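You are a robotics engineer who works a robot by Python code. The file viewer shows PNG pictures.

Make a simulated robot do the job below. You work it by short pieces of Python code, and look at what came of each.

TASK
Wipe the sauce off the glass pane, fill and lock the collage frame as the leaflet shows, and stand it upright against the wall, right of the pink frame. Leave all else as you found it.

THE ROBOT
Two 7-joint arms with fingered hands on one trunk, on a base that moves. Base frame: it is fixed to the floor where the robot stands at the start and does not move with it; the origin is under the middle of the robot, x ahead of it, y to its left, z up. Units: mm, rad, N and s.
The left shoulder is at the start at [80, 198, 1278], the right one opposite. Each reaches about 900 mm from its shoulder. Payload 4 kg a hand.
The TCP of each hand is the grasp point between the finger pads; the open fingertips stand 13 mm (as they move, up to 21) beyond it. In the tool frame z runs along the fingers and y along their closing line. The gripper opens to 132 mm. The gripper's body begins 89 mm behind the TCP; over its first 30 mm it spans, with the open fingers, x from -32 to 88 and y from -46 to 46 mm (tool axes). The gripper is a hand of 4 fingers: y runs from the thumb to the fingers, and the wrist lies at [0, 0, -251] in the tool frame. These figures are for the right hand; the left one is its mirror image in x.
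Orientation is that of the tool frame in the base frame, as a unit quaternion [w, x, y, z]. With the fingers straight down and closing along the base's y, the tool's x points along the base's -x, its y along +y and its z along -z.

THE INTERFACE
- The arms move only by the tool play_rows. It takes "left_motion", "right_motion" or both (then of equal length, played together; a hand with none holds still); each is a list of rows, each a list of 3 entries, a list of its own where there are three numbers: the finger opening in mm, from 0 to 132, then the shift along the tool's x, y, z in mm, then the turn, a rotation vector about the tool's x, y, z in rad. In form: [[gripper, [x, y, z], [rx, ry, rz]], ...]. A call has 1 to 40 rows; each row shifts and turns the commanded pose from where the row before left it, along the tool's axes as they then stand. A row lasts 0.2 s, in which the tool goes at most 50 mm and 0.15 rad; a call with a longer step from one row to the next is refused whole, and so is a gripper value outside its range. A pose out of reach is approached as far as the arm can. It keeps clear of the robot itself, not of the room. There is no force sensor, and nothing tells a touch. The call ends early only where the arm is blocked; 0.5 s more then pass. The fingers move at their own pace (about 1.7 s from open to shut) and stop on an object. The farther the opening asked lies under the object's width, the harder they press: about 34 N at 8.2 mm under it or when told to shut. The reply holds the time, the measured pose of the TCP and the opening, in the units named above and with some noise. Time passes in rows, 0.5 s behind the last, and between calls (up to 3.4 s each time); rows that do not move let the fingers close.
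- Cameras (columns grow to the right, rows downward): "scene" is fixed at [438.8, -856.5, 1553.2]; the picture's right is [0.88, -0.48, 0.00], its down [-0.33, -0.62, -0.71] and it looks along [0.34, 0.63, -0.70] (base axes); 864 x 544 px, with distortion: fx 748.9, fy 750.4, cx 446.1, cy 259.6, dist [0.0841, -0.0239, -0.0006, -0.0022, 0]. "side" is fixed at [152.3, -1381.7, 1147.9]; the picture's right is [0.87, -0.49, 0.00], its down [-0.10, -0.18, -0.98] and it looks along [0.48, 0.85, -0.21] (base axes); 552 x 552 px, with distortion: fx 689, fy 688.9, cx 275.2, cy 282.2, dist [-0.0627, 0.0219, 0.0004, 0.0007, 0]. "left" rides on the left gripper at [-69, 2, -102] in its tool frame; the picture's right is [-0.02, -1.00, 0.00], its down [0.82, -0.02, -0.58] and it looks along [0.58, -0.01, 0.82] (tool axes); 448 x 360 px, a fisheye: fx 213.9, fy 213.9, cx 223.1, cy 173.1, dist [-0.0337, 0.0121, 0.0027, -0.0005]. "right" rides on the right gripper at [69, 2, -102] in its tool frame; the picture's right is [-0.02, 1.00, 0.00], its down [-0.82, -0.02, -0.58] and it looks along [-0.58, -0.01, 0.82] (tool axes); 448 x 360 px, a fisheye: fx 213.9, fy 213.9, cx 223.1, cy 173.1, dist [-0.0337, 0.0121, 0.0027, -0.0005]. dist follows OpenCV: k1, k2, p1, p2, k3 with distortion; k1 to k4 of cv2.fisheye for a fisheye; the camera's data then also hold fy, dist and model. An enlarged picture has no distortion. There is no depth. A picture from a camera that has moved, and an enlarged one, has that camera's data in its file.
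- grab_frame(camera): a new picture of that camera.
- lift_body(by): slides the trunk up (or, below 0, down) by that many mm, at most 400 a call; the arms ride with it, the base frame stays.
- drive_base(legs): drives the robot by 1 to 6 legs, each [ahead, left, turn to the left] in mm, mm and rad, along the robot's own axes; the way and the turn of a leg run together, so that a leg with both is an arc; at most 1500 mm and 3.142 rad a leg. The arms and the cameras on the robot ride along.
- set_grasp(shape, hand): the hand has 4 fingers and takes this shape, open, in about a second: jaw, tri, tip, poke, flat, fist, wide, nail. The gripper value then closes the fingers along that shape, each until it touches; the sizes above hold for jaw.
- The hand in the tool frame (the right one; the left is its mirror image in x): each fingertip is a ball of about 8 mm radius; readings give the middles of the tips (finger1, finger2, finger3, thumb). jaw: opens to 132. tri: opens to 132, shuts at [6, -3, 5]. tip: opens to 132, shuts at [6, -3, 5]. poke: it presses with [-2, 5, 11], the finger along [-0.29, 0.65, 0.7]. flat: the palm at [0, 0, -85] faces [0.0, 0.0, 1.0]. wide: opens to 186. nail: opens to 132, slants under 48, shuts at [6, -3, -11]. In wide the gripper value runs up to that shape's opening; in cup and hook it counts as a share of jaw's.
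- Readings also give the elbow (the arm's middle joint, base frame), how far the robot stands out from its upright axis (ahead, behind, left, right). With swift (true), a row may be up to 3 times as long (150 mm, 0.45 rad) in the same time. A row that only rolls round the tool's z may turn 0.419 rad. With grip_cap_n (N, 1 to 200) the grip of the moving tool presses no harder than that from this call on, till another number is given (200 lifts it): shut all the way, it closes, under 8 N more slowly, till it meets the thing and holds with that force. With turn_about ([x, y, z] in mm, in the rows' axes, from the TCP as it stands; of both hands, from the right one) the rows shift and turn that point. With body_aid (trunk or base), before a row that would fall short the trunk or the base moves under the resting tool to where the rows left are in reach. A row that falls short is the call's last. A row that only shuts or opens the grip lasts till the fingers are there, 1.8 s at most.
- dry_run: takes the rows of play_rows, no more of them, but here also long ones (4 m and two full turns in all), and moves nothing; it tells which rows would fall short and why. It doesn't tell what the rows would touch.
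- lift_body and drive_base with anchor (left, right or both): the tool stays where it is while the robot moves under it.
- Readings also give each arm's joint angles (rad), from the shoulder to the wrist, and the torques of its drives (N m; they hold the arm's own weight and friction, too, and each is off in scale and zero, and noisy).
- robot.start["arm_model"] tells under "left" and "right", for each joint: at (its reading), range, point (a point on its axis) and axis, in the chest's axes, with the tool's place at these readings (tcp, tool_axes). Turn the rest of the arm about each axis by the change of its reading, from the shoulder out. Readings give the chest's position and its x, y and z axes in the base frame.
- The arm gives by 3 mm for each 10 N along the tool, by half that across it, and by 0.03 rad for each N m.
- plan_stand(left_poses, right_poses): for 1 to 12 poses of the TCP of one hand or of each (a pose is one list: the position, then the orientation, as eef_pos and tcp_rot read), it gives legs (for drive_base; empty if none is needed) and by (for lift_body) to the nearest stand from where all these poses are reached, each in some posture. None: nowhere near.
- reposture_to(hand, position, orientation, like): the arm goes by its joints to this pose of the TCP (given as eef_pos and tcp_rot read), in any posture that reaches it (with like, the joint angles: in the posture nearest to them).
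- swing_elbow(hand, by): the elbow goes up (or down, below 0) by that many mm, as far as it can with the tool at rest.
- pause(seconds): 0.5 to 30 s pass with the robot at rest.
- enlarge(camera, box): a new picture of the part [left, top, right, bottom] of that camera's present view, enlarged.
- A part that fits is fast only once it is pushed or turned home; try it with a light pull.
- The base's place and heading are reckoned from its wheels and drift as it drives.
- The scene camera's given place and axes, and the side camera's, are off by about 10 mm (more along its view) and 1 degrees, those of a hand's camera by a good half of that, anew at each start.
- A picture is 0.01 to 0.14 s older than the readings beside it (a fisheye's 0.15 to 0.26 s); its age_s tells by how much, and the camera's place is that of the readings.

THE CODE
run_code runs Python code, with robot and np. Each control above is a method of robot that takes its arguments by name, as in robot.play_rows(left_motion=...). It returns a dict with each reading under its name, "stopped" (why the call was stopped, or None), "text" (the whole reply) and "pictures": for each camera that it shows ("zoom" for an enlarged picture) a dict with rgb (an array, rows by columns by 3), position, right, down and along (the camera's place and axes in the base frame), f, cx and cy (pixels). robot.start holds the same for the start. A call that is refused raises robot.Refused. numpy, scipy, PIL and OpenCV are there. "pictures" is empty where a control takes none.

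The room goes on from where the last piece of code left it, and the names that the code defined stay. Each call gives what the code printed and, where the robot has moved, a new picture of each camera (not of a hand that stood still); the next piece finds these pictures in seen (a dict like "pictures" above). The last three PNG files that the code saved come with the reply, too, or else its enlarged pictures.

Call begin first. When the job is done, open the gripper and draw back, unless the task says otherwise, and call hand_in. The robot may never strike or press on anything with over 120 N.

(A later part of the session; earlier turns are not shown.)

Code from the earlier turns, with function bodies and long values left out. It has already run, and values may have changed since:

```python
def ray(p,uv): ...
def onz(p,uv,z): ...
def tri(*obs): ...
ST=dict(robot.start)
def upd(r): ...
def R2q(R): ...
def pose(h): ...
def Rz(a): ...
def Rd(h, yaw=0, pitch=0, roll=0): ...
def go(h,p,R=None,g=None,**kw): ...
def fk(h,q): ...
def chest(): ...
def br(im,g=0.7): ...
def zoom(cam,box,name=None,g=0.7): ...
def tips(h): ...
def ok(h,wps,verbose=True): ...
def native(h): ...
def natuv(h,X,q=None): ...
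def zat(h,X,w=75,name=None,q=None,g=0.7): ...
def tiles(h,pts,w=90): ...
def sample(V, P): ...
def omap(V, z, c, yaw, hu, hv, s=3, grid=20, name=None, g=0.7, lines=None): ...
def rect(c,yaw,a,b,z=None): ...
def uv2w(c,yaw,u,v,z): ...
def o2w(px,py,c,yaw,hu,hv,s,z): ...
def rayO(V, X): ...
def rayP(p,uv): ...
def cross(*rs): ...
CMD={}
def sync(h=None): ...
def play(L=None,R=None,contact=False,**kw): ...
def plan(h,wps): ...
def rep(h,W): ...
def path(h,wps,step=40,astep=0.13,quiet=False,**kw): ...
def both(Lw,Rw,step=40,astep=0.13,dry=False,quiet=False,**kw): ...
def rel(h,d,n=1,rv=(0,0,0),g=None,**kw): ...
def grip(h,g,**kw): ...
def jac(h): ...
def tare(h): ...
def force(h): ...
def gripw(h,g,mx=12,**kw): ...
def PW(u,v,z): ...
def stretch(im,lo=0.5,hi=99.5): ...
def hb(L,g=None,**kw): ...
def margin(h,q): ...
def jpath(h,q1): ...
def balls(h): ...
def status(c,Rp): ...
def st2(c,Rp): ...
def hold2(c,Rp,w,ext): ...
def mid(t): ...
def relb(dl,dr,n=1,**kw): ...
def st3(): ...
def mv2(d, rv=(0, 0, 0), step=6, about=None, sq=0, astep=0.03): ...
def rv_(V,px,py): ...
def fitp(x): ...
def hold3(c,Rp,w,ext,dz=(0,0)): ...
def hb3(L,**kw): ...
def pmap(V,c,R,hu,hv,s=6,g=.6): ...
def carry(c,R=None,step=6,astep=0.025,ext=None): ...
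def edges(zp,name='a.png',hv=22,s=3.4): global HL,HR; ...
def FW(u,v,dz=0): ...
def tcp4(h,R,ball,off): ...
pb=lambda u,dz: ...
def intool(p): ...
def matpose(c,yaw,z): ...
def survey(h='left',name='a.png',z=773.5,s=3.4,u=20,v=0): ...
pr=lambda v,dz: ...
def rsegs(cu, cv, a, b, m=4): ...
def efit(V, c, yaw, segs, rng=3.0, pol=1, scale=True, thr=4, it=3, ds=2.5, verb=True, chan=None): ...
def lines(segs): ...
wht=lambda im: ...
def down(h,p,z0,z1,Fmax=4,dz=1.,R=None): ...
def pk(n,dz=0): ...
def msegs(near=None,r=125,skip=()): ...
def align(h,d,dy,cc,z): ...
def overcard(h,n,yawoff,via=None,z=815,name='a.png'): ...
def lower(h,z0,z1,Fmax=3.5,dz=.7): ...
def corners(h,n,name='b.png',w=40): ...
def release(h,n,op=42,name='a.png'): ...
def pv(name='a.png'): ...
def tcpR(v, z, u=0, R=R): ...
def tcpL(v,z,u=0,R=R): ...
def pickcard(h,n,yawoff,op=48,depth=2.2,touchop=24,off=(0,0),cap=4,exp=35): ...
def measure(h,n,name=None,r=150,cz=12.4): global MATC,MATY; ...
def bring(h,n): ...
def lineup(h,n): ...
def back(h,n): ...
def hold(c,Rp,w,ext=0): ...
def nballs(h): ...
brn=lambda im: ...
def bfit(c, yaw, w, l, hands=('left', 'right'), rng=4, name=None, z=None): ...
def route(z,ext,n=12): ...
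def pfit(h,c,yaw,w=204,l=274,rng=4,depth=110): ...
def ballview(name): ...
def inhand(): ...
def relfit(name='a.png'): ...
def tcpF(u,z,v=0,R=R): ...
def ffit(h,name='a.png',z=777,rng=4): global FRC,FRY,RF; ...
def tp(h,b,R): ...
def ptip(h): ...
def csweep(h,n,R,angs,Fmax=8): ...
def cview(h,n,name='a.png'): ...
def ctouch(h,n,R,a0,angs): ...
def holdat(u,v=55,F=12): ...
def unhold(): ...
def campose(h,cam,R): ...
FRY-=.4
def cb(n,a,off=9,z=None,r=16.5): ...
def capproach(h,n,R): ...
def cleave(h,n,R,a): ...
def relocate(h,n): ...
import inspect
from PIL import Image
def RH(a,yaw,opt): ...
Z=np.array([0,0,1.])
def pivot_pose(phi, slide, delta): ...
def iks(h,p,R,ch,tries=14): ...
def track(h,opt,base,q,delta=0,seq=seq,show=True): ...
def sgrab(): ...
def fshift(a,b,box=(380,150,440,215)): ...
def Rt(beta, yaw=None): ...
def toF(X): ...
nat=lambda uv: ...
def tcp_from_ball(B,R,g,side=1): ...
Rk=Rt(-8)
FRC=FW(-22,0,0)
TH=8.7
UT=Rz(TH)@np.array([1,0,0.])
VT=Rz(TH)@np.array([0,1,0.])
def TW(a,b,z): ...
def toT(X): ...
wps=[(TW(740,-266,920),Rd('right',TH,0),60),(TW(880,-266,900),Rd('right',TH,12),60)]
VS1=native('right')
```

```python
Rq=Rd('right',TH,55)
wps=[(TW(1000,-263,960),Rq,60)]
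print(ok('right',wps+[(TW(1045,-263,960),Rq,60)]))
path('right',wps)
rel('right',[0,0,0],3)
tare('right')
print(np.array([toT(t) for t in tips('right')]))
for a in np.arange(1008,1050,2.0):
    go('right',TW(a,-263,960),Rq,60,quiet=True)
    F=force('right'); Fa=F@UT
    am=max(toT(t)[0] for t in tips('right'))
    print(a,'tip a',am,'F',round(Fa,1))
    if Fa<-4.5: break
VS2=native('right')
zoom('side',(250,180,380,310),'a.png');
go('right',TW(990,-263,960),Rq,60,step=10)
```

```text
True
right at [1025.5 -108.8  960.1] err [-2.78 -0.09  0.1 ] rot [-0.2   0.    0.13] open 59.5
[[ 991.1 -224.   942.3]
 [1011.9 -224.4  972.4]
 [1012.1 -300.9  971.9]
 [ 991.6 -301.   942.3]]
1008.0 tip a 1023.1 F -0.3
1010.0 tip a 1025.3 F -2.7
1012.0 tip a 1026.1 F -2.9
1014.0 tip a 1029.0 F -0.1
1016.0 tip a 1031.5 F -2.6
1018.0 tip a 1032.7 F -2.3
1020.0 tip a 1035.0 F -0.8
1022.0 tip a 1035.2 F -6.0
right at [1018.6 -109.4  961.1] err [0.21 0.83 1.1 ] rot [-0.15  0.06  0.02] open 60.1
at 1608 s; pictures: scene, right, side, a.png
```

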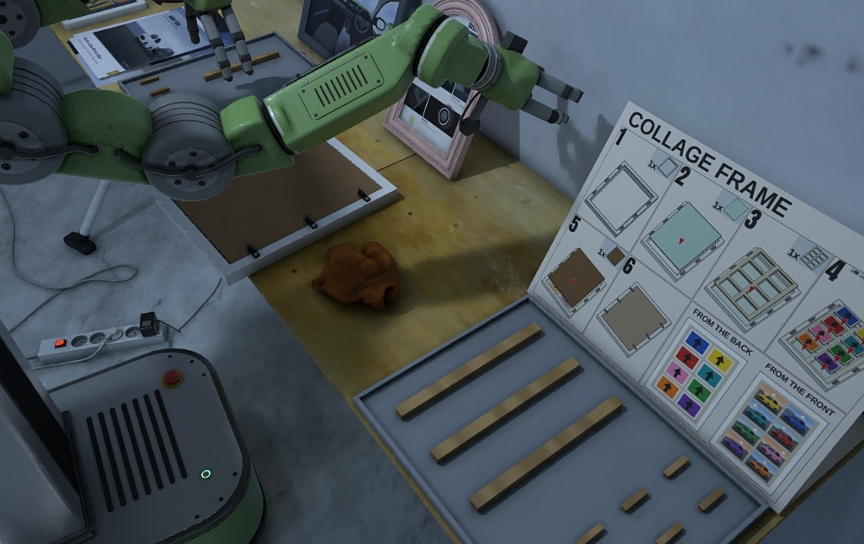

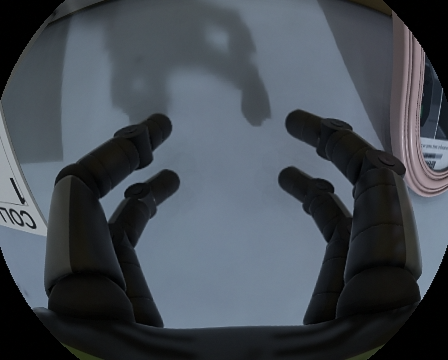

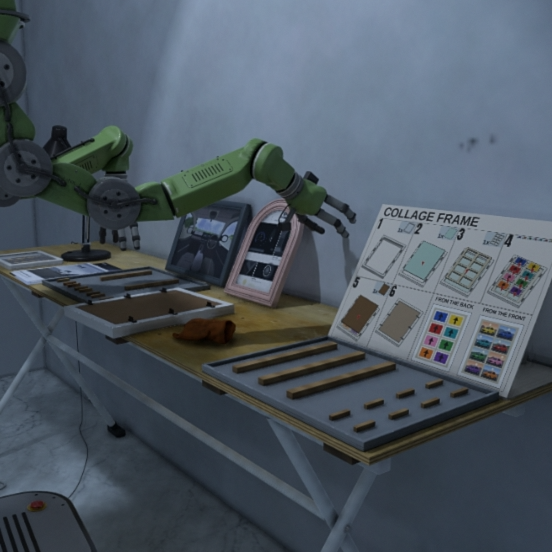

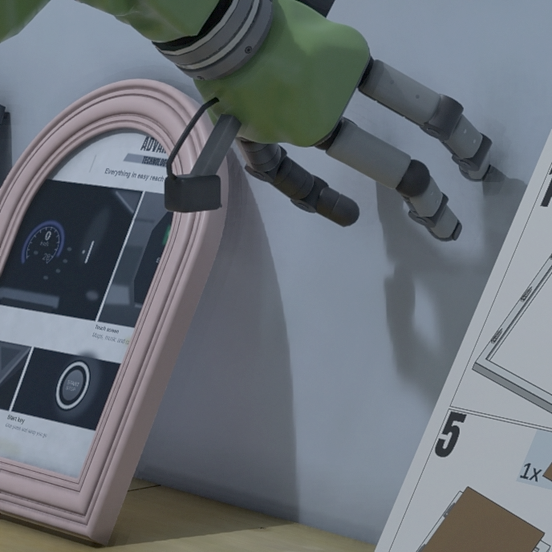

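```python
tare('right')
for a in (1014,1018,1020,1022,1024):
    go('right',TW(a,-263,960),Rq,60,quiet=True,step=8)
    Fs=[];As=[]
    for k in range(3):
        rel('right',[0,0,0],1); Fs.append(force('right')@UT); As.append(max(toT(t)[0] for t in tips('right')))
    print(a,np.round(As,1),np.round(Fs,1))
    if np.mean(Fs)<-8: break
go('right',TW(990,-263,960),Rq,60,step=10)
rel('right',[0,0,0],2)
VS3=native('right')
go('right',TW(900,-263,1040),Rq,60)
rel('right',[0,0,0],2)
VS4=native('right')
Image.fromarray(br(VS3['rgb'])).resize((1344,1080),Image.LANCZOS).save('a.png')
Image.fromarray(br(VS4['rgb'])).resize((1344,1080),Image.LANCZOS).save('b.png')
```

```text
1014 [1030.1 1030.2 1030.1] [0.5 2.3 1. ]
1018 [1033.1 1033.2 1033.1] [-0.1  1.9  0.9]
1020 [1035.  1034.9 1034.9] [2.6 0.2 1.5]
1022 [1035.8 1035.8 1035.8] [1.  0.6 0.6]
1024 [1036.3 1036.5 1036.3] [-1.2 -0.3 -5.9]
right at [1019.  -109.4  960.1] err [0.61 0.83 0.1 ] rot [0.21 0.03 0.08] open 59.8
right at [ 931.3 -125.6 1041.2] err [ 1.87 -1.76  1.2 ] rot [ 0.16 -0.07  0.43] open 59.8
at 1620 s; pictures: scene, right, side, a.png, b.png
```

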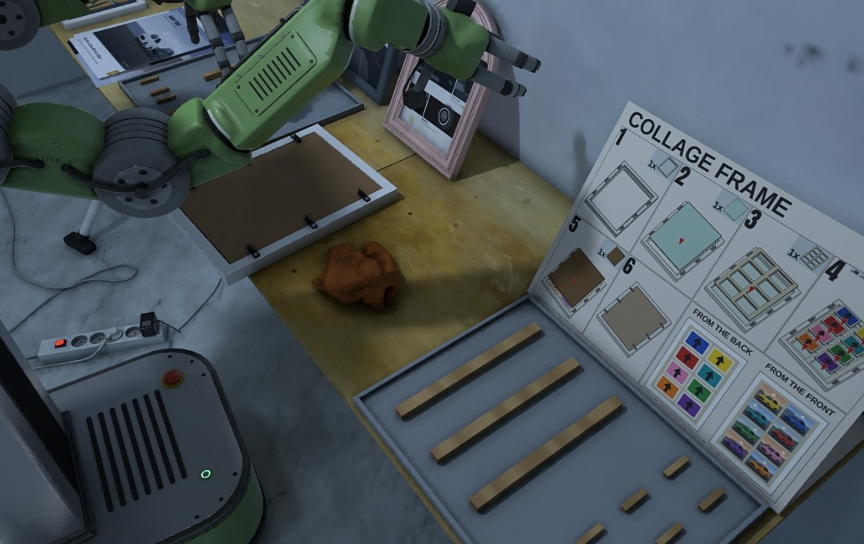

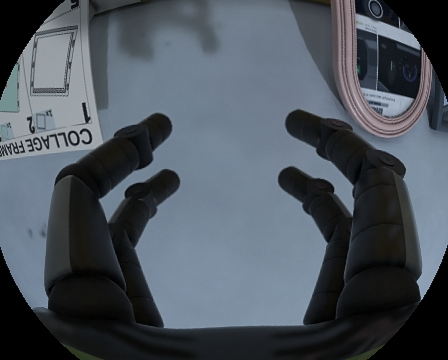

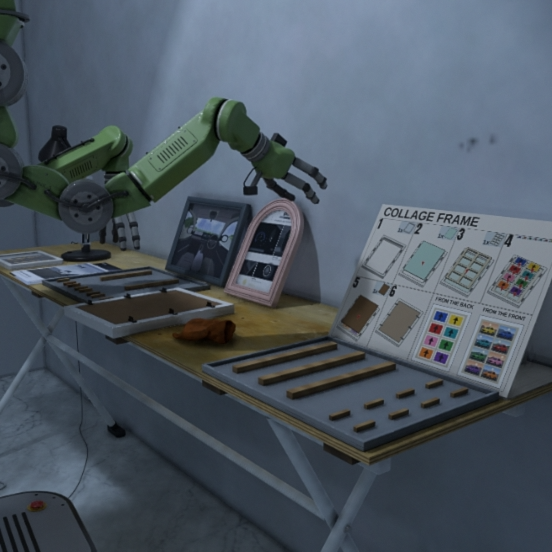

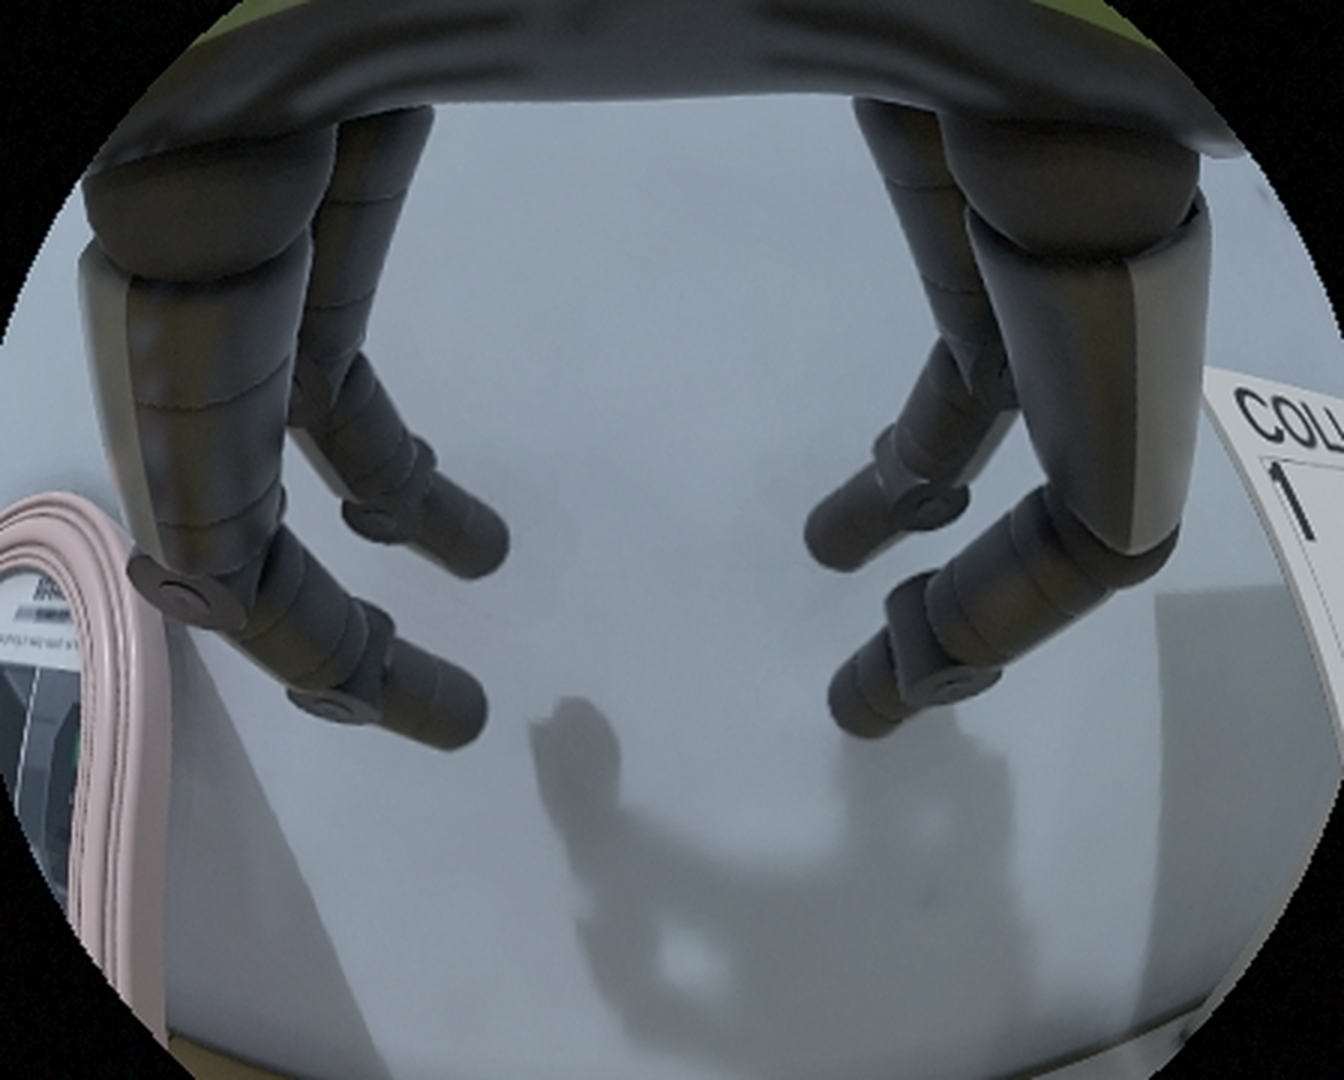

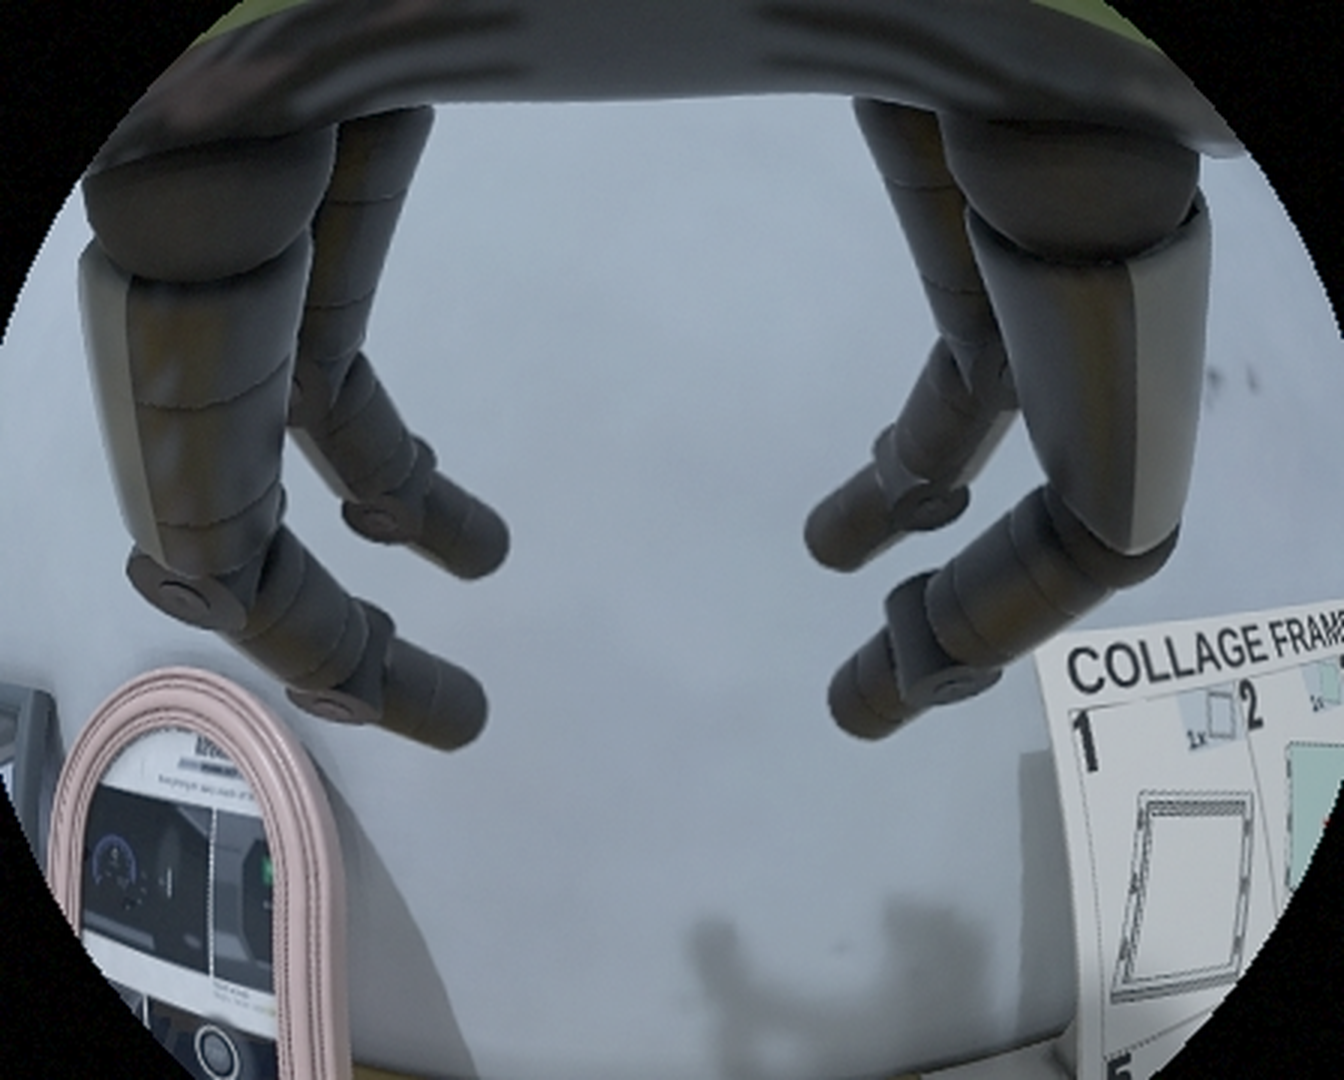

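```python
f3=lambda uv:(uv[0]/3-0.33,uv[1]/3-0.33)
for name,a,b in [('leaf corner',(1193,363),(1032,637)),('panel corner',(1262,457),(1070,710))]:
    r=tri((VS3,f3(a)),(VS4,f3(b))); print(name,toT(r[0]),r[1])
# pink right side silhouette: intersect with the leaning plane
def onplane(V,uv,P,n):
    d=ray(V,uv); d=np.array(d).reshape(-1,3)[0]; o=V['position']; return o+d*((P-o)@n)/(d@n)
lean=np.radians(22); npl=-np.cos(lean)*UT+np.sin(lean)*Z
for uv in [(168,700),(170,850),(165,1000)]:
    print(toT(onplane(VS3,f3(uv),TW(928,-125,751),npl)))
for uv in [(343,880),(350,1000)]:
    print(toT(onplane(VS4,f3(uv),TW(928,-125,751),npl)))
```

```text
leaf corner [ 990.5 -401.4 1016.1] [1.1, 1.1]
panel corner [ 977.  -411.4  990.5] [0.4, 0.4]
[1002.8 -135.5  936.1]
[ 988.  -139.4  899.6]
[ 971.8 -133.7  859.3]
[ 997.  -131.3  921.7]
[ 976.5 -131.3  871.1]
at 1620 s; pictures: none, as the robot has not moved
```

```python
WALL=1043.5; GAPB=-265.0
am=robot.start['arm_model']['right']
print(type(am), am.keys() if isinstance(am,dict) else '')
for k,v in (am.items() if isinstance(am,dict) else enumerate(am)): print(k,v)
```

```text
<class 'dict'> dict_keys(['at', 'range', 'point', 'axis', 'slides', 'tcp', 'tool_axes'])
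at [-0.21921, -0.5962, 0.99554, 1.66103, 1.84673, 2.8599, 0.49463]
range [[-1.8675, 1.8675], [-1.15192, 2.16421], [-0.45379, 1.65806], [0.03491, 2.56563], [-2.86234, 2.86234], [-2.86234, 2.86234], [-3.00197, 3.00197]]
point [[78.5, -197.7, 100.2], [78.7, -197.7, 0.2], [-13.2, -218.2, -138.9], [83.1, -196.8, -279.5], [183.7, -174.4, -265.2], [362.3, -134.6, -167.5], [362.4, -134.6, -237.5]]
axis [[0.0011, 0.0002, -1.0], [0.2174, -0.9761, 0.0001], [0.2174, -0.9761, 0.0001], [0.2174, -0.9761, 0.0001], [0.8609, 0.1918, 0.4713], [0.7626, 0.4115, -0.4991], [0.0014, -0.0001, -1.0]]
slides [False, False, False, False, False, False, False]
tcp [362.7, -134.6, -418.8]
tool_axes [[-1.0, -0.0006, -0.0014], [-0.0006, 1.0, -0.0001], [0.0014, -0.0001, -1.0]]
at 1620 s; pictures: none, as the robot has not moved
```

```python
at=np.array(am['at']); pt=np.array(am['point']); d0=np.array([np.cos(0.21921),np.sin(0.21921),0])
P2=lambda X:np.array([(X-pt[1])@d0,(X-pt[1])[2]])
l1=P2(pt[2]); l2=P2(pt[3])-l1; l3=P2(pt[5])-P2(pt[3]); e0=np.arcsin(0.4713)
def r2(v,a): return np.stack([v[0]*np.cos(a)-v[1]*np.sin(a),v[0]*np.sin(a)+v[1]*np.cos(a)],-1)
q2,q3,q4=np.meshgrid(np.arange(-0.7,1.6,0.03),np.arange(0.0,1.6,0.03),np.arange(0.1,2.5,0.03),indexing='ij')
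q2,q3,q4=q2.ravel(),q3.ravel(),q4.ravel()
a1=q2-at[1]; a2=a1+q3-at[2]; a3=a2+q4-at[3]
Wp=r2(l1,a1)+r2(l2,a2)+r2(l3,a3); eps=np.degrees(e0+a3)
from scipy.spatial import cKDTree
KT=cKDTree(Wp)
def erange(dx,dz):
    i=KT.query_ball_point([dx,dz],6)
    return (eps[i].min(),eps[i].max()) if i else None
def wrist_u(phi,foot_u):
    ph=np.radians(phi)
    u=foot_u-(307+251)*np.cos(ph)+11*np.sin(ph); z=751.5+(307+251)*np.sin(ph)+11*np.cos(ph)
    return u,z
for su in (-700,-640,-560):
    print('shoulder u',su,np.round(FW(su,0,0)[:2]-[80,-198]))
    for phi,fu in [(0,156),(10,156),(20,156),(30,150),(40,120),(50,85),(60,50),(70,15),(80,-20),(90,-60)]:
        u,z=wrist_u(phi,fu); s=''
        for cz in (800,900,1000,1100,1200,1300,1420):
            r=erange(u-su,z-cz)
            s+= ('%5d..%4d'%(r[0]+phi,r[1]+phi) if r else '     -     ')+' |'
        print('%3d dx %4d'%(phi,u-su),s)
```

```text
shoulder u -700 [-115.  167.]
  0 dx  298    40..  68 |   28..  45 |   11..  25 |   -9..   6 |  -34.. -12 |  -48.. -34 |     -      |
 10 dx  308    67..  93 |   48..  76 |   35..  55 |   19..  35 |   -2..  16 |  -24..  -2 |  -47.. -33 |
 20 dx  335    86.. 110 |   72..  98 |   55..  81 |   40..  62 |   22..  43 |   -2..  24 |  -16..   0 |
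 30 dx  372    94.. 118 |   89.. 113 |   77.. 101 |   62..  86 |   43..  68 |   24..  50 |    5..  27 |
 40 dx  399    99.. 125 |   97.. 123 |   92.. 116 |   80.. 104 |   65..  89 |   48..  72 |   23..  51 |
 50 dx  434   107.. 123 |  104.. 128 |   99.. 125 |   92.. 118 |   80.. 106 |   66..  90 |   44..  71 |
 60 dx  480      -      |  111.. 126 |  105.. 128 |   97.. 124 |   88.. 116 |   76.. 104 |   61..  85 |
 70 dx  534      -      |     -      |  110.. 126 |  107.. 126 |   98.. 121 |   88.. 110 |   74..  95 |
 80 dx  593      -      |     -      |     -      |  106.. 120 |  103.. 118 |   94.. 112 |   82..  98 |
 90 dx  651      -      |     -      |     -      |     -      |     -      |     -      |     -      |
shoulder u -640 [-56. 178.]
  0 dx  238    49..  71 |   35..  47 |   16..  25 |   -2..   6 |  -26.. -12 |  -50.. -33 |     -      |
 10 dx  248    73.. 102 |   57..  79 |   43..  57 |   26..  35 |    7..  16 |  -28..  -2 |  -43.. -30 |
 20 dx  275    95.. 122 |   79.. 108 |   64..  88 |   50..  64 |   33..  43 |   12..  24 |  -20..   2 |
 30 dx  312   106.. 130 |   98.. 123 |   82.. 110 |   65..  91 |   51..  70 |   36..  51 |    1..  29 |
 40 dx  339   109.. 135 |  109.. 133 |  101.. 127 |   87.. 113 |   70..  94 |   53..  75 |   27..  53 |
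 50 dx  374   116.. 137 |  113.. 140 |  111.. 135 |  102.. 126 |   88.. 113 |   71..  95 |   49..  75 |
 60 dx  420      -      |  117.. 140 |  112.. 140 |  109.. 135 |  100.. 124 |   86.. 111 |   66..  92 |
 70 dx  474      -      |     -      |  119.. 139 |  112.. 138 |  103.. 131 |   93.. 119 |   76.. 102 |
 80 dx  533      -      |     -      |  122.. 134 |  118.. 137 |  110.. 132 |  100.. 122 |   86.. 108 |
 90 dx  591      -      |     -      |     -      |  118.. 132 |  115.. 130 |  106.. 123 |   92.. 108 |
shoulder u -560 [ 22. 194.]
  0 dx  158    59..  68 |   38..  40 |   16..  20 |    0..   1 |  -19.. -16 |  -55.. -34 |     -      |
 10 dx  168    81.. 110 |   67..  78 |   47..  52 |   26..  30 |    7..  11 |  -11..  -6 |  -47.. -30 |
 20 dx  195   107.. 138 |   86.. 117 |   72..  88 |   55..  62 |   36..  41 |   17..  21 |   -9..   0 |
 30 dx  232   120.. 146 |  110.. 139 |   89.. 120 |   77..  96 |   62..  72 |   43..  50 |   20..  27 |
 40 dx  259   127.. 151 |  123.. 149 |  113.. 140 |   92.. 123 |   80.. 101 |   65..  77 |   44..  53 |
 50 dx  294   125.. 152 |  130.. 154 |  125.. 150 |  113.. 140 |   94.. 123 |   82.. 101 |   63..  76 |
 60 dx  340   131.. 145 |  128.. 155 |  131.. 155 |  123.. 148 |  111.. 136 |   93.. 119 |   73..  95 |
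 70 dx  394      -      |  133.. 153 |  127.. 155 |  127.. 151 |  119.. 143 |  105.. 129 |   84.. 110 |
 80 dx  453      -      |     -      |  132.. 155 |  125.. 153 |  120.. 146 |  110.. 136 |   93.. 118 |
 90 dx  510      -      |     -      |  135.. 151 |  130.. 151 |  122.. 146 |  111.. 137 |   98.. 122 |
at 1620 s; pictures: none, as the robot has not moved
```

```python
sc=sgrab()
print('column foot',np.round(onz(sc,(75,480),280)),'base front',np.round(onz(sc,(258,480),280)))
wps=[(TW(800,-200,1000),Rd('right',TH,30),100),(FW(70,-40,135),Rd('right',FRY,0),132)]
print(ok('right',wps))
path('right',wps)
x,y,hd=ST['robot x, y, heading']; print(x,y,hd)
upd(robot.drive_base(legs=[[70-x,200-y,0]])); sync()
print(ST['robot x, y, heading'],ST['stopped'])
go('right',FW(0,0,125),Rd('right',FRY,-10),132)
_=ffit('right'); _=ffit('right'); print(FRC,FRY)
U10=Rz(FRY)@np.array([1,0,0.]); V10=Rz(FRY)@np.array([0,1,0.])
```

```text
column foot [187. 101. 280.] base front [475. -62. 280.]
True
right at [728.4  77.5 907.4] err [ 0.62 -2.2  -1.1 ] rot [-0.34 -0.03  0.  ] open 132.0
248.0 145.1 -0.001
[72.7, 199.8, -0.001] None
right at [652.9 106.  896.9] err [ 1.57  0.72 -1.6 ] rot [0.16 0.17 0.03] open 132.0
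fit c [656.39 105.34 773.4 ] yaw 10.20 inl 289/424 per side [92, 45, 120, 32]
fit c [656.47 105.4  773.4 ] yaw 10.23 inl 286/424 per side [88, 44, 120, 34]
[656.47 105.4  773.5 ] 10.233763616124016
at 1626 s; pictures: scene, right, left, side, a.png
```

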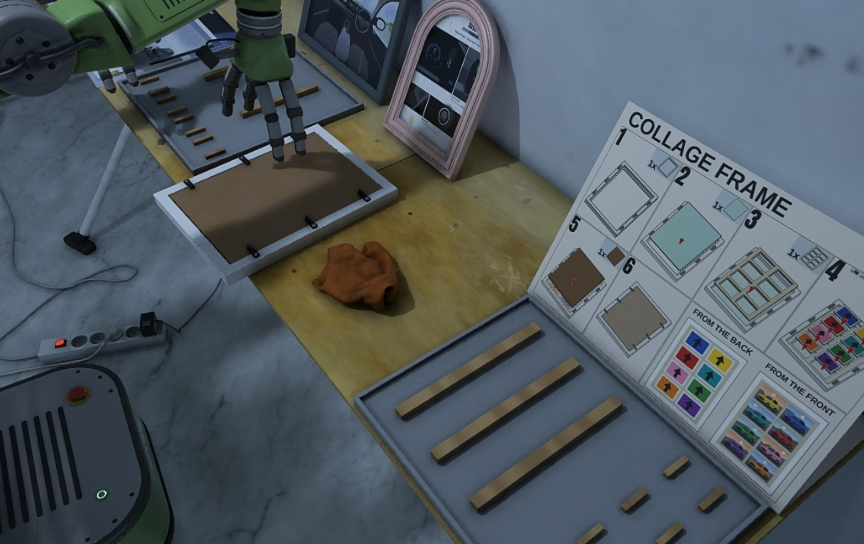

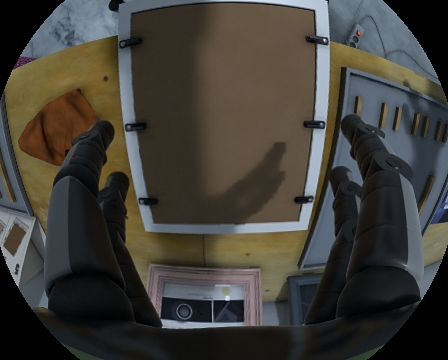

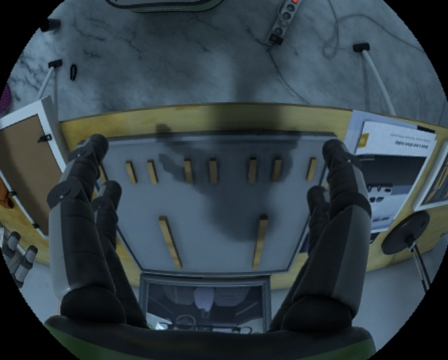

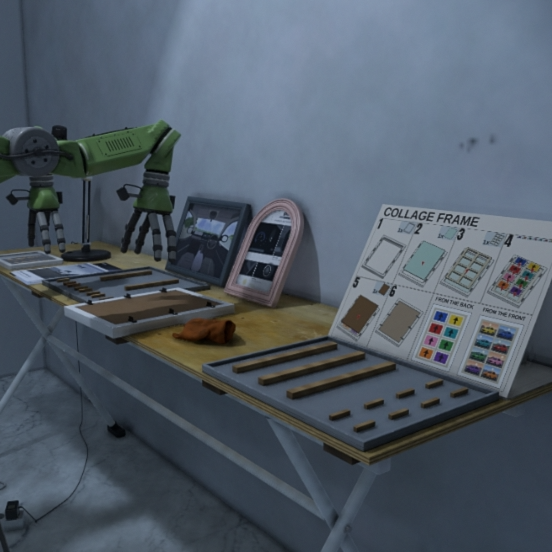

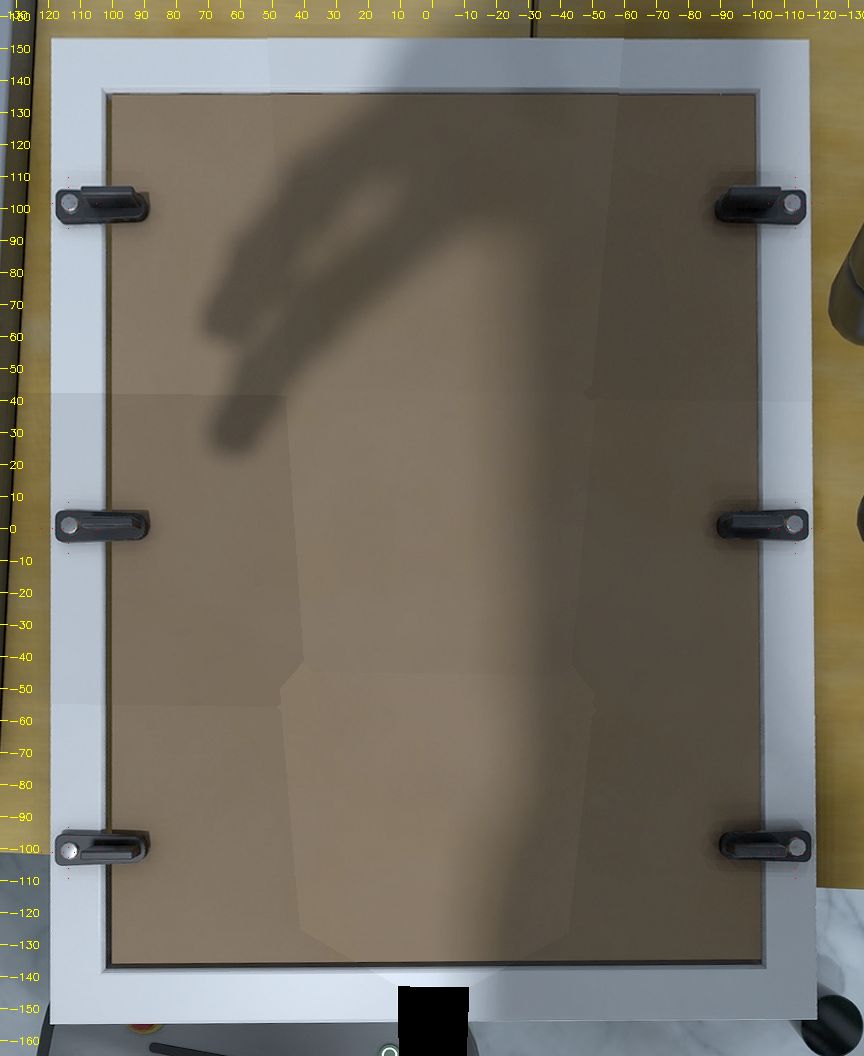

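```python
LP=307.0
def PV(phi,fu=156,dz=0,g=50,v=0):
    ph=np.radians(phi); d=-np.cos(ph)*U10+np.sin(ph)*Z; n=np.sin(ph)*U10+np.cos(ph)*Z
    return (FW(fu,v,-22.5)+d*LP+n*11.25+dz*Z, RH(phi,FRY,1), g)
def info(tag=''):
    p,R=pose('right'); pc,Rc=CMD['right']
    from scipy.spatial.transform import Rotation as Ro
    print(tag,'q',ST['right_joint angles'],'err',np.round(p-pc,1),np.round(np.degrees(Ro.from_matrix(R@Rc.T).as_rotvec()),1),'chest',np.round(ST['chest position']),'open',ST['right_opening'],ST['stopped'])
def lift(by,anchor='right'):
    keep=CMD['right']
    upd(robot.lift_body(by=float(by),anchor=anchor) if anchor else robot.lift_body(by=float(by)))
    if anchor: info('lift')
    sync()
def drive(legs,anchor='right'):
    upd(robot.drive_base(legs=legs,anchor=anchor) if anchor else robot.drive_base(legs=legs))
    if anchor: info('drive')
    sync()
wps=[(FW(-20,0,190),RH(70,FRY,1),50),PV(48,dz=80)]
print(ok('right',wps))
path('right',wps); info()
lift(70)
d=-147*U10
drive([[d[0],d[1],0]])
go('right',*PV(48,dz=80)); info()
```

```text
True
right at [ 614.6   96.9 1067.9] err [-1.46 -1.21  1.23] rot [ 0.04 -0.38 -0.06] open 49.9
 q [-0.218, -0.555, 1.634, 1.34, 0.674, -2.066, 0.724] err [-1.  -0.8  0.8] [ 0.  -0.3 -0. ] chest [  71.  200. 1238.] open 49.9 None
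lift q [-0.218, -0.634, 1.466, 1.436, 0.565, -1.857, 0.618] err [-0.1 -0.5 -1.9] [-0.1  0.  -0.1] chest [  71.  201. 1306.] open 49.9 None
drive q [-0.206, 0.026, 1.232, 0.878, 0.49, -1.676, 0.527] err [-3.2  2.2  0.5] [ 0.2 -0.1  0.2] chest [ -76.  176. 1307.] open 49.9 None
right at [ 616.7   99.7 1067.6] err [0.64 1.59 0.93] rot [ 0.15 -0.18  0.07] open 49.9
 q [-0.202, 0.037, 1.229, 0.871, 0.492, -1.676, 0.525] err [0.3 0.8 0.5] [ 0.1 -0.1  0. ] chest [ -74.  175. 1306.] open 49.9 None
at 1636 s; pictures: scene, right, left, side
```

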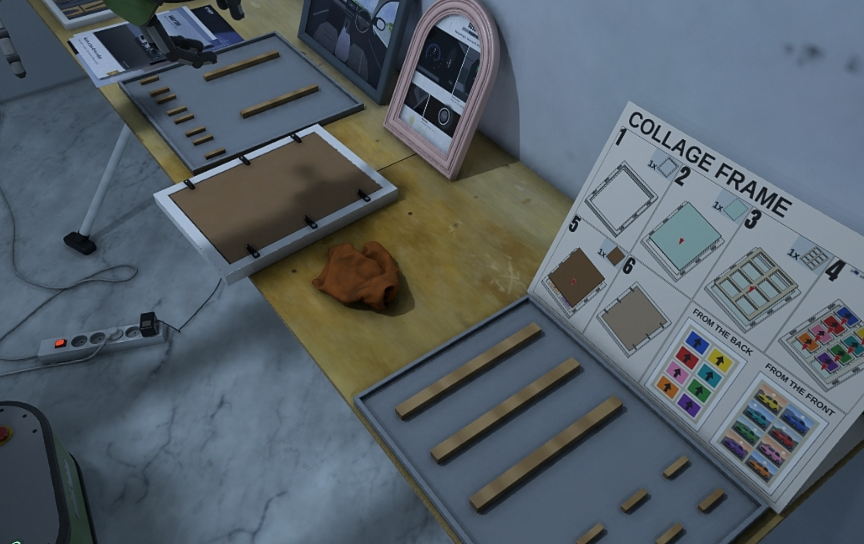

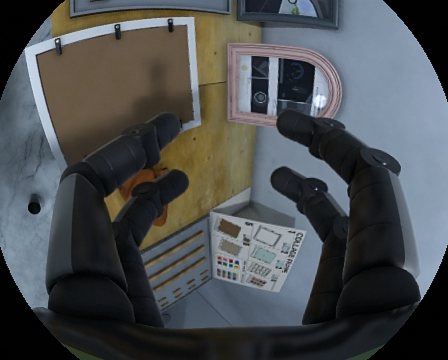

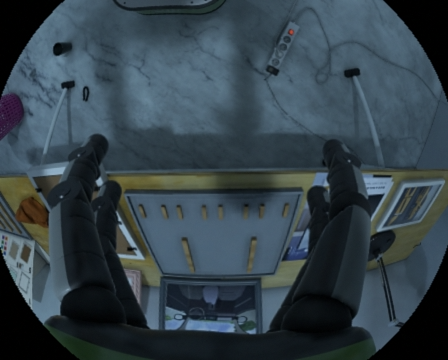

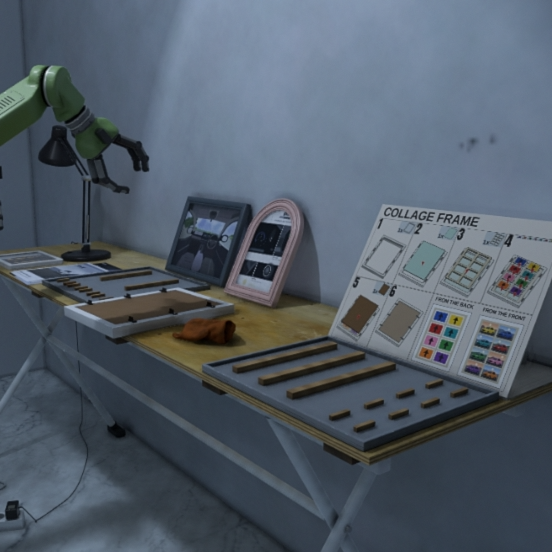

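```python
print('left',ST['left_eef_pos'])
def arc(a0,a1,dz=0,g=50,fu=lambda p:156,st=2.0):
    n=max(1,int(np.ceil(abs(a1-a0)/st)))
    return [PV(a,fu(a),dz,g) for a in np.linspace(a0,a1,n+1)[1:]]
w=arc(48,30,80,st=3); assert ok('right',w); path('right',w,quiet=True); info('30')
lift(1150-ST['chest position'][2])
w=arc(30,12,80,st=3); assert ok('right',w); path('right',w,quiet=True); info('12')
lift(980-ST['chest position'][2])
w=arc(12,0,80,st=3); assert ok('right',w); path('right',w,quiet=True); info('0')
print('left',ST['left_eef_pos'])
```

```text
left [345.1, 409.3, 954.1]
30 q [-0.206, -0.49, 1.093, 1.358, 0.258, -1.072, 0.319] err [-0.8 -0.8  0.8] [-0.1  0.2 -0. ] chest [ -76.  174. 1306.] open 50.0 None
lift q [-0.208, -0.403, 1.239, 1.424, 0.387, -1.438, 0.435] err [-1.1 -1.5  1.4] [0.  0.2 0.1] chest [ -76.  176. 1197.] open 50.0 None
12 q [-0.22, -0.623, 0.846, 1.653, 0.068, -0.595, 0.23] err [-0.4  0.3 -0.4] [-0.1 -0.1 -0. ] chest [ -75.  175. 1190.] open 50.0 None
lift q [-0.22, -0.621, 0.867, 1.681, 0.091, -0.651, 0.237] err [-0.1  0.3 -0.3] [-0.1 -0.1 -0. ] chest [ -76.  174. 1175.] open 50.0 None
0 q [-0.216, -0.457, 0.422, 1.682, -0.435, -0.094, 0.483] err [-0.4 -0.4 -0.3] [0.1 0.  0. ] chest [ -76.  174. 1175.] open 50.0 None
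left [345.5, 408.2, 816.9]
at 1645 s; pictures: scene, right, left, side
```

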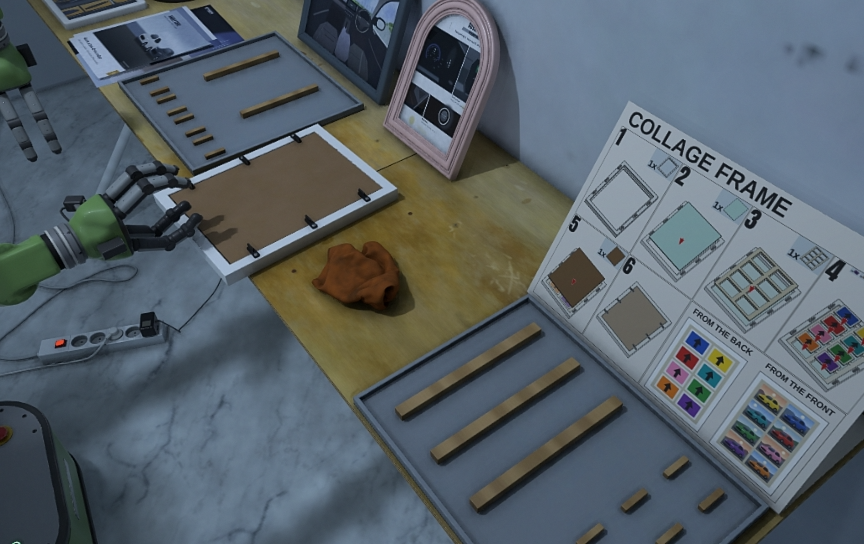

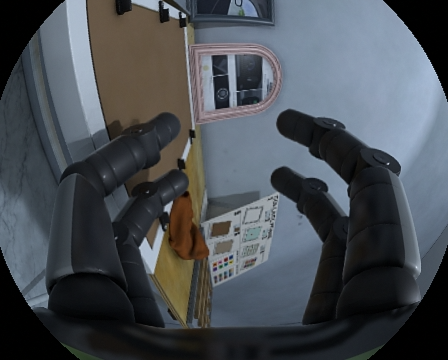

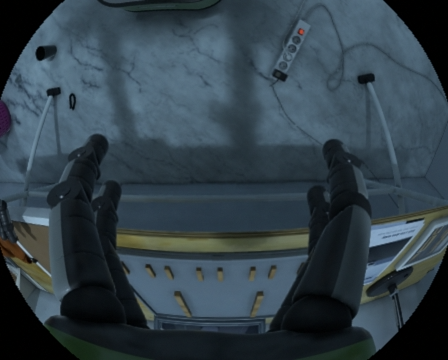

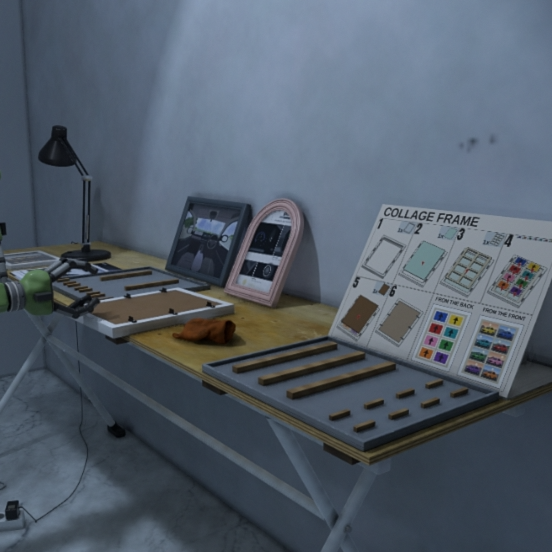

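```python
r=robot.lift_body(by=-120.0,anchor='right'); upd(r); info('lift'); sync()
print(r['text'])
```

```text
lift q [-0.22, -0.466, 0.436, 1.691, -0.426, -0.112, 0.483] err [-0.7 -0.2  0.5] [ 0.  -0.1 -0.2] chest [ -77.  176. 1169.] open 50.0 None
time_s: 1645.7
left_eef_pos: [345.2, 408.9, 811.5]
left_tcp_rot: [0.001, 0.999, 0.042, 0.002]
left_opening: 131.6
left_shape: jaw
left_fingertips: [[-17.6, 73.6, 5.0], [18.1, 73.1, 4.6], [18.3, -72.6, 5.1], [-18.1, -73.4, 4.7]]
left_joint angles: [0.108, -0.684, 1.606, 1.084, 1.117, -2.663, -0.476]
left_joint torques: [-1.01, 5.67, 11.24, 6.69, -0.02, 0.15, -0.05]
left_elbow: [54.0, 378.0, 968.1]
left hand out of reach, approached as far as the arm can: row 1 (row 1: the arm would meet the robot's body; short by 114.0 mm and 0.0 rad)
right_eef_pos: [506.7, 77.9, 842.4]
right_tcp_rot: [0.454, 0.454, 0.541, 0.543]
right_opening: 50.0
right_shape: jaw
right_fingertips: [[17.9, 32.6, 4.8], [-18.2, 31.6, 5.0], [-17.8, -33.2, 5.3], [17.1, -32.8, 4.5]]
right_joint angles: [-0.22, -0.466, 0.436, 1.691, -0.426, -0.112, 0.483]
right_joint torques: [-0.21, 6.2, 9.97, 11.55, -0.06, 0.71, 0.17]
right_elbow: [-39.9, -32.9, 853.5]
trunk travel left (down, up): [-576.0, 264.0]
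robot x, y, heading: [-79.9, 172.7, -0.005]
stands out: [605.0, 275.0, 319.0, 279.0]
chest position: [-76.6, 175.5, 1169.4]
chest axes: [[1.0, -0.0015, -0.001], [0.0015, 1.0, -0.0001], [0.001, 0.0001, 1.0]]
at 1646 s; pictures: scene, left, side
```

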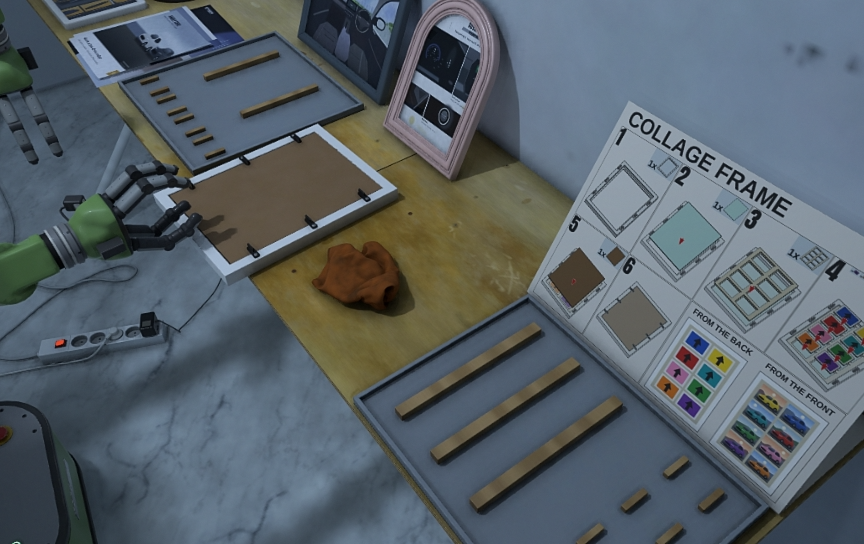

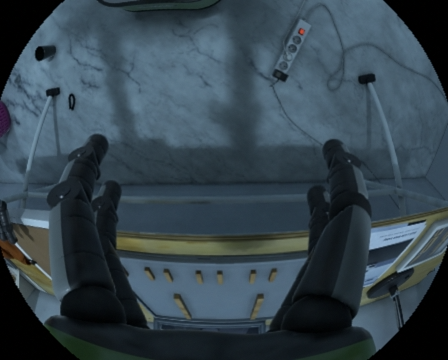

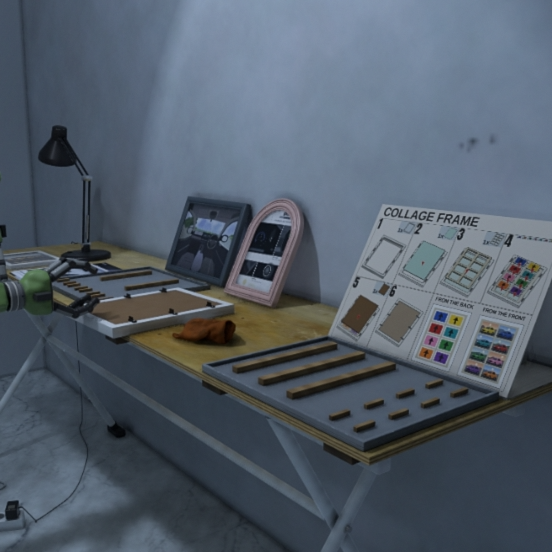

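```python
qL=np.array([0.1,0.05,1.3,1.15,0.3,0.7,0.0])
out=fk('left',qL); print([np.round(o,2) for o in out[:2]])
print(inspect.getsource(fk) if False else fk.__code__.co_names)
print(np.round(fk('left',np.array(ST['left_joint angles']))[0]), ST['left_eef_pos'])
```

```text
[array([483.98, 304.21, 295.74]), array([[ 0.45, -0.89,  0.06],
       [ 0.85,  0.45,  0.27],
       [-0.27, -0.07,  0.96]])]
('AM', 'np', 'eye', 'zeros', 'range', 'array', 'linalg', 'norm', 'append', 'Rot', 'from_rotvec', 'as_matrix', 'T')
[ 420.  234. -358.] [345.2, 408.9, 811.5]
at 1646 s; pictures: none, as the robot has not moved
```

```python
pc,Rc=chest()
pL=pc+Rc@out[0]; RL=Rc@out[1]
r=robot.reposture_to(hand='left',position=pL.tolist(),orientation=list(map(float,R2q(RL))),like=qL.tolist()); upd(r); sync('left')
print(ST['left_eef_pos'],ST['left_joint angles'],ST['stopped'])
def short(r): 
    return [l for l in r['text'].split('\n') if 'reach' in l or 'short' in l or 'stopp' in l or 'block' in l]
print(short(r))
r=robot.lift_body(by=-190.0,anchor='right'); upd(r); info('lift'); sync(); print(short(r))
```

```text
[409.4, 479.6, 1465.6] [0.105, 0.061, 1.246, 1.208, 0.311, 0.684, -0.002] None
[]
lift q [-0.22, -0.463, 0.428, 1.745, -0.264, -0.164, 0.344] err [ 1.7 -0.5 -0.2] [0. 0. 0.] chest [ -75.  175. 1155.] open 50.0 None
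['right hand out of reach, approached as far as the arm can: row 1']
at 1652 s; pictures: scene, left, side
```

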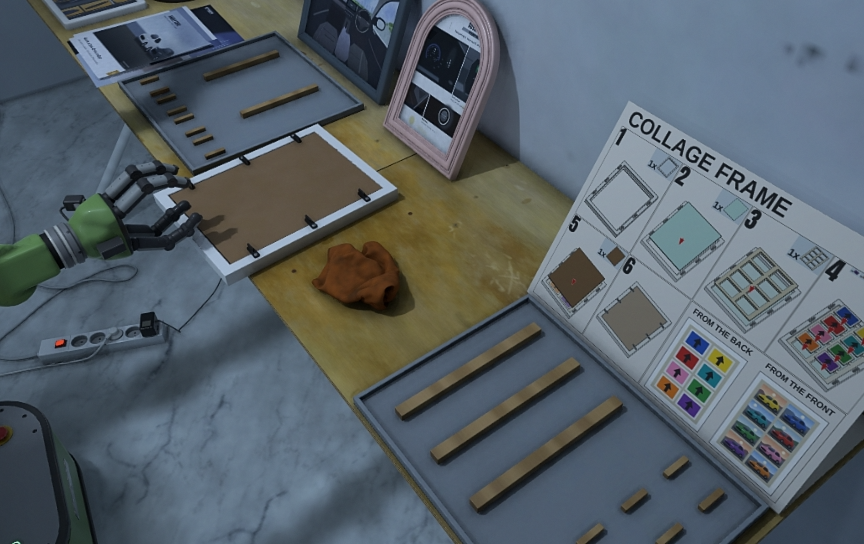

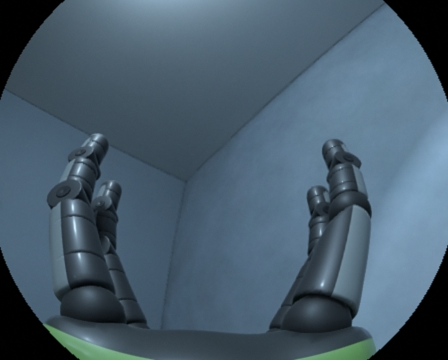

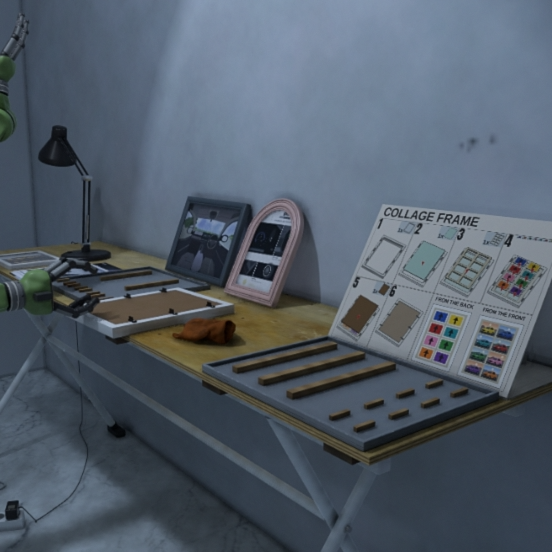

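```python
w=[PV(0,dz=260)]
print(ok('right',w)); path('right',w,step=15); info('up')
r=robot.lift_body(by=-180.0); upd(r); sync(); info('lift'); print(short(r), ST['right_eef_pos'])
```

```text
True
right at [ 507.9   79.1 1022.1] err [ 0.03  0.53 -0.15] rot [ 0.12 -0.1  -0.14] open 50.0
up q [-0.225, -0.522, 0.826, 1.939, 0.126, -0.778, 0.265] err [ 0.   0.3 -0.1] [ 0.1 -0.1 -0.1] chest [ -74.  175. 1155.] open 50.0 None
lift q [-0.225, -0.517, 0.81, 1.948, 0.126, -0.775, 0.264] err [0. 0. 0.] [0. 0. 0.] chest [-75. 174. 978.] open 50.0 None
[] [505.5, 78.8, 842.7]
at 1658 s; pictures: scene, left, side
```

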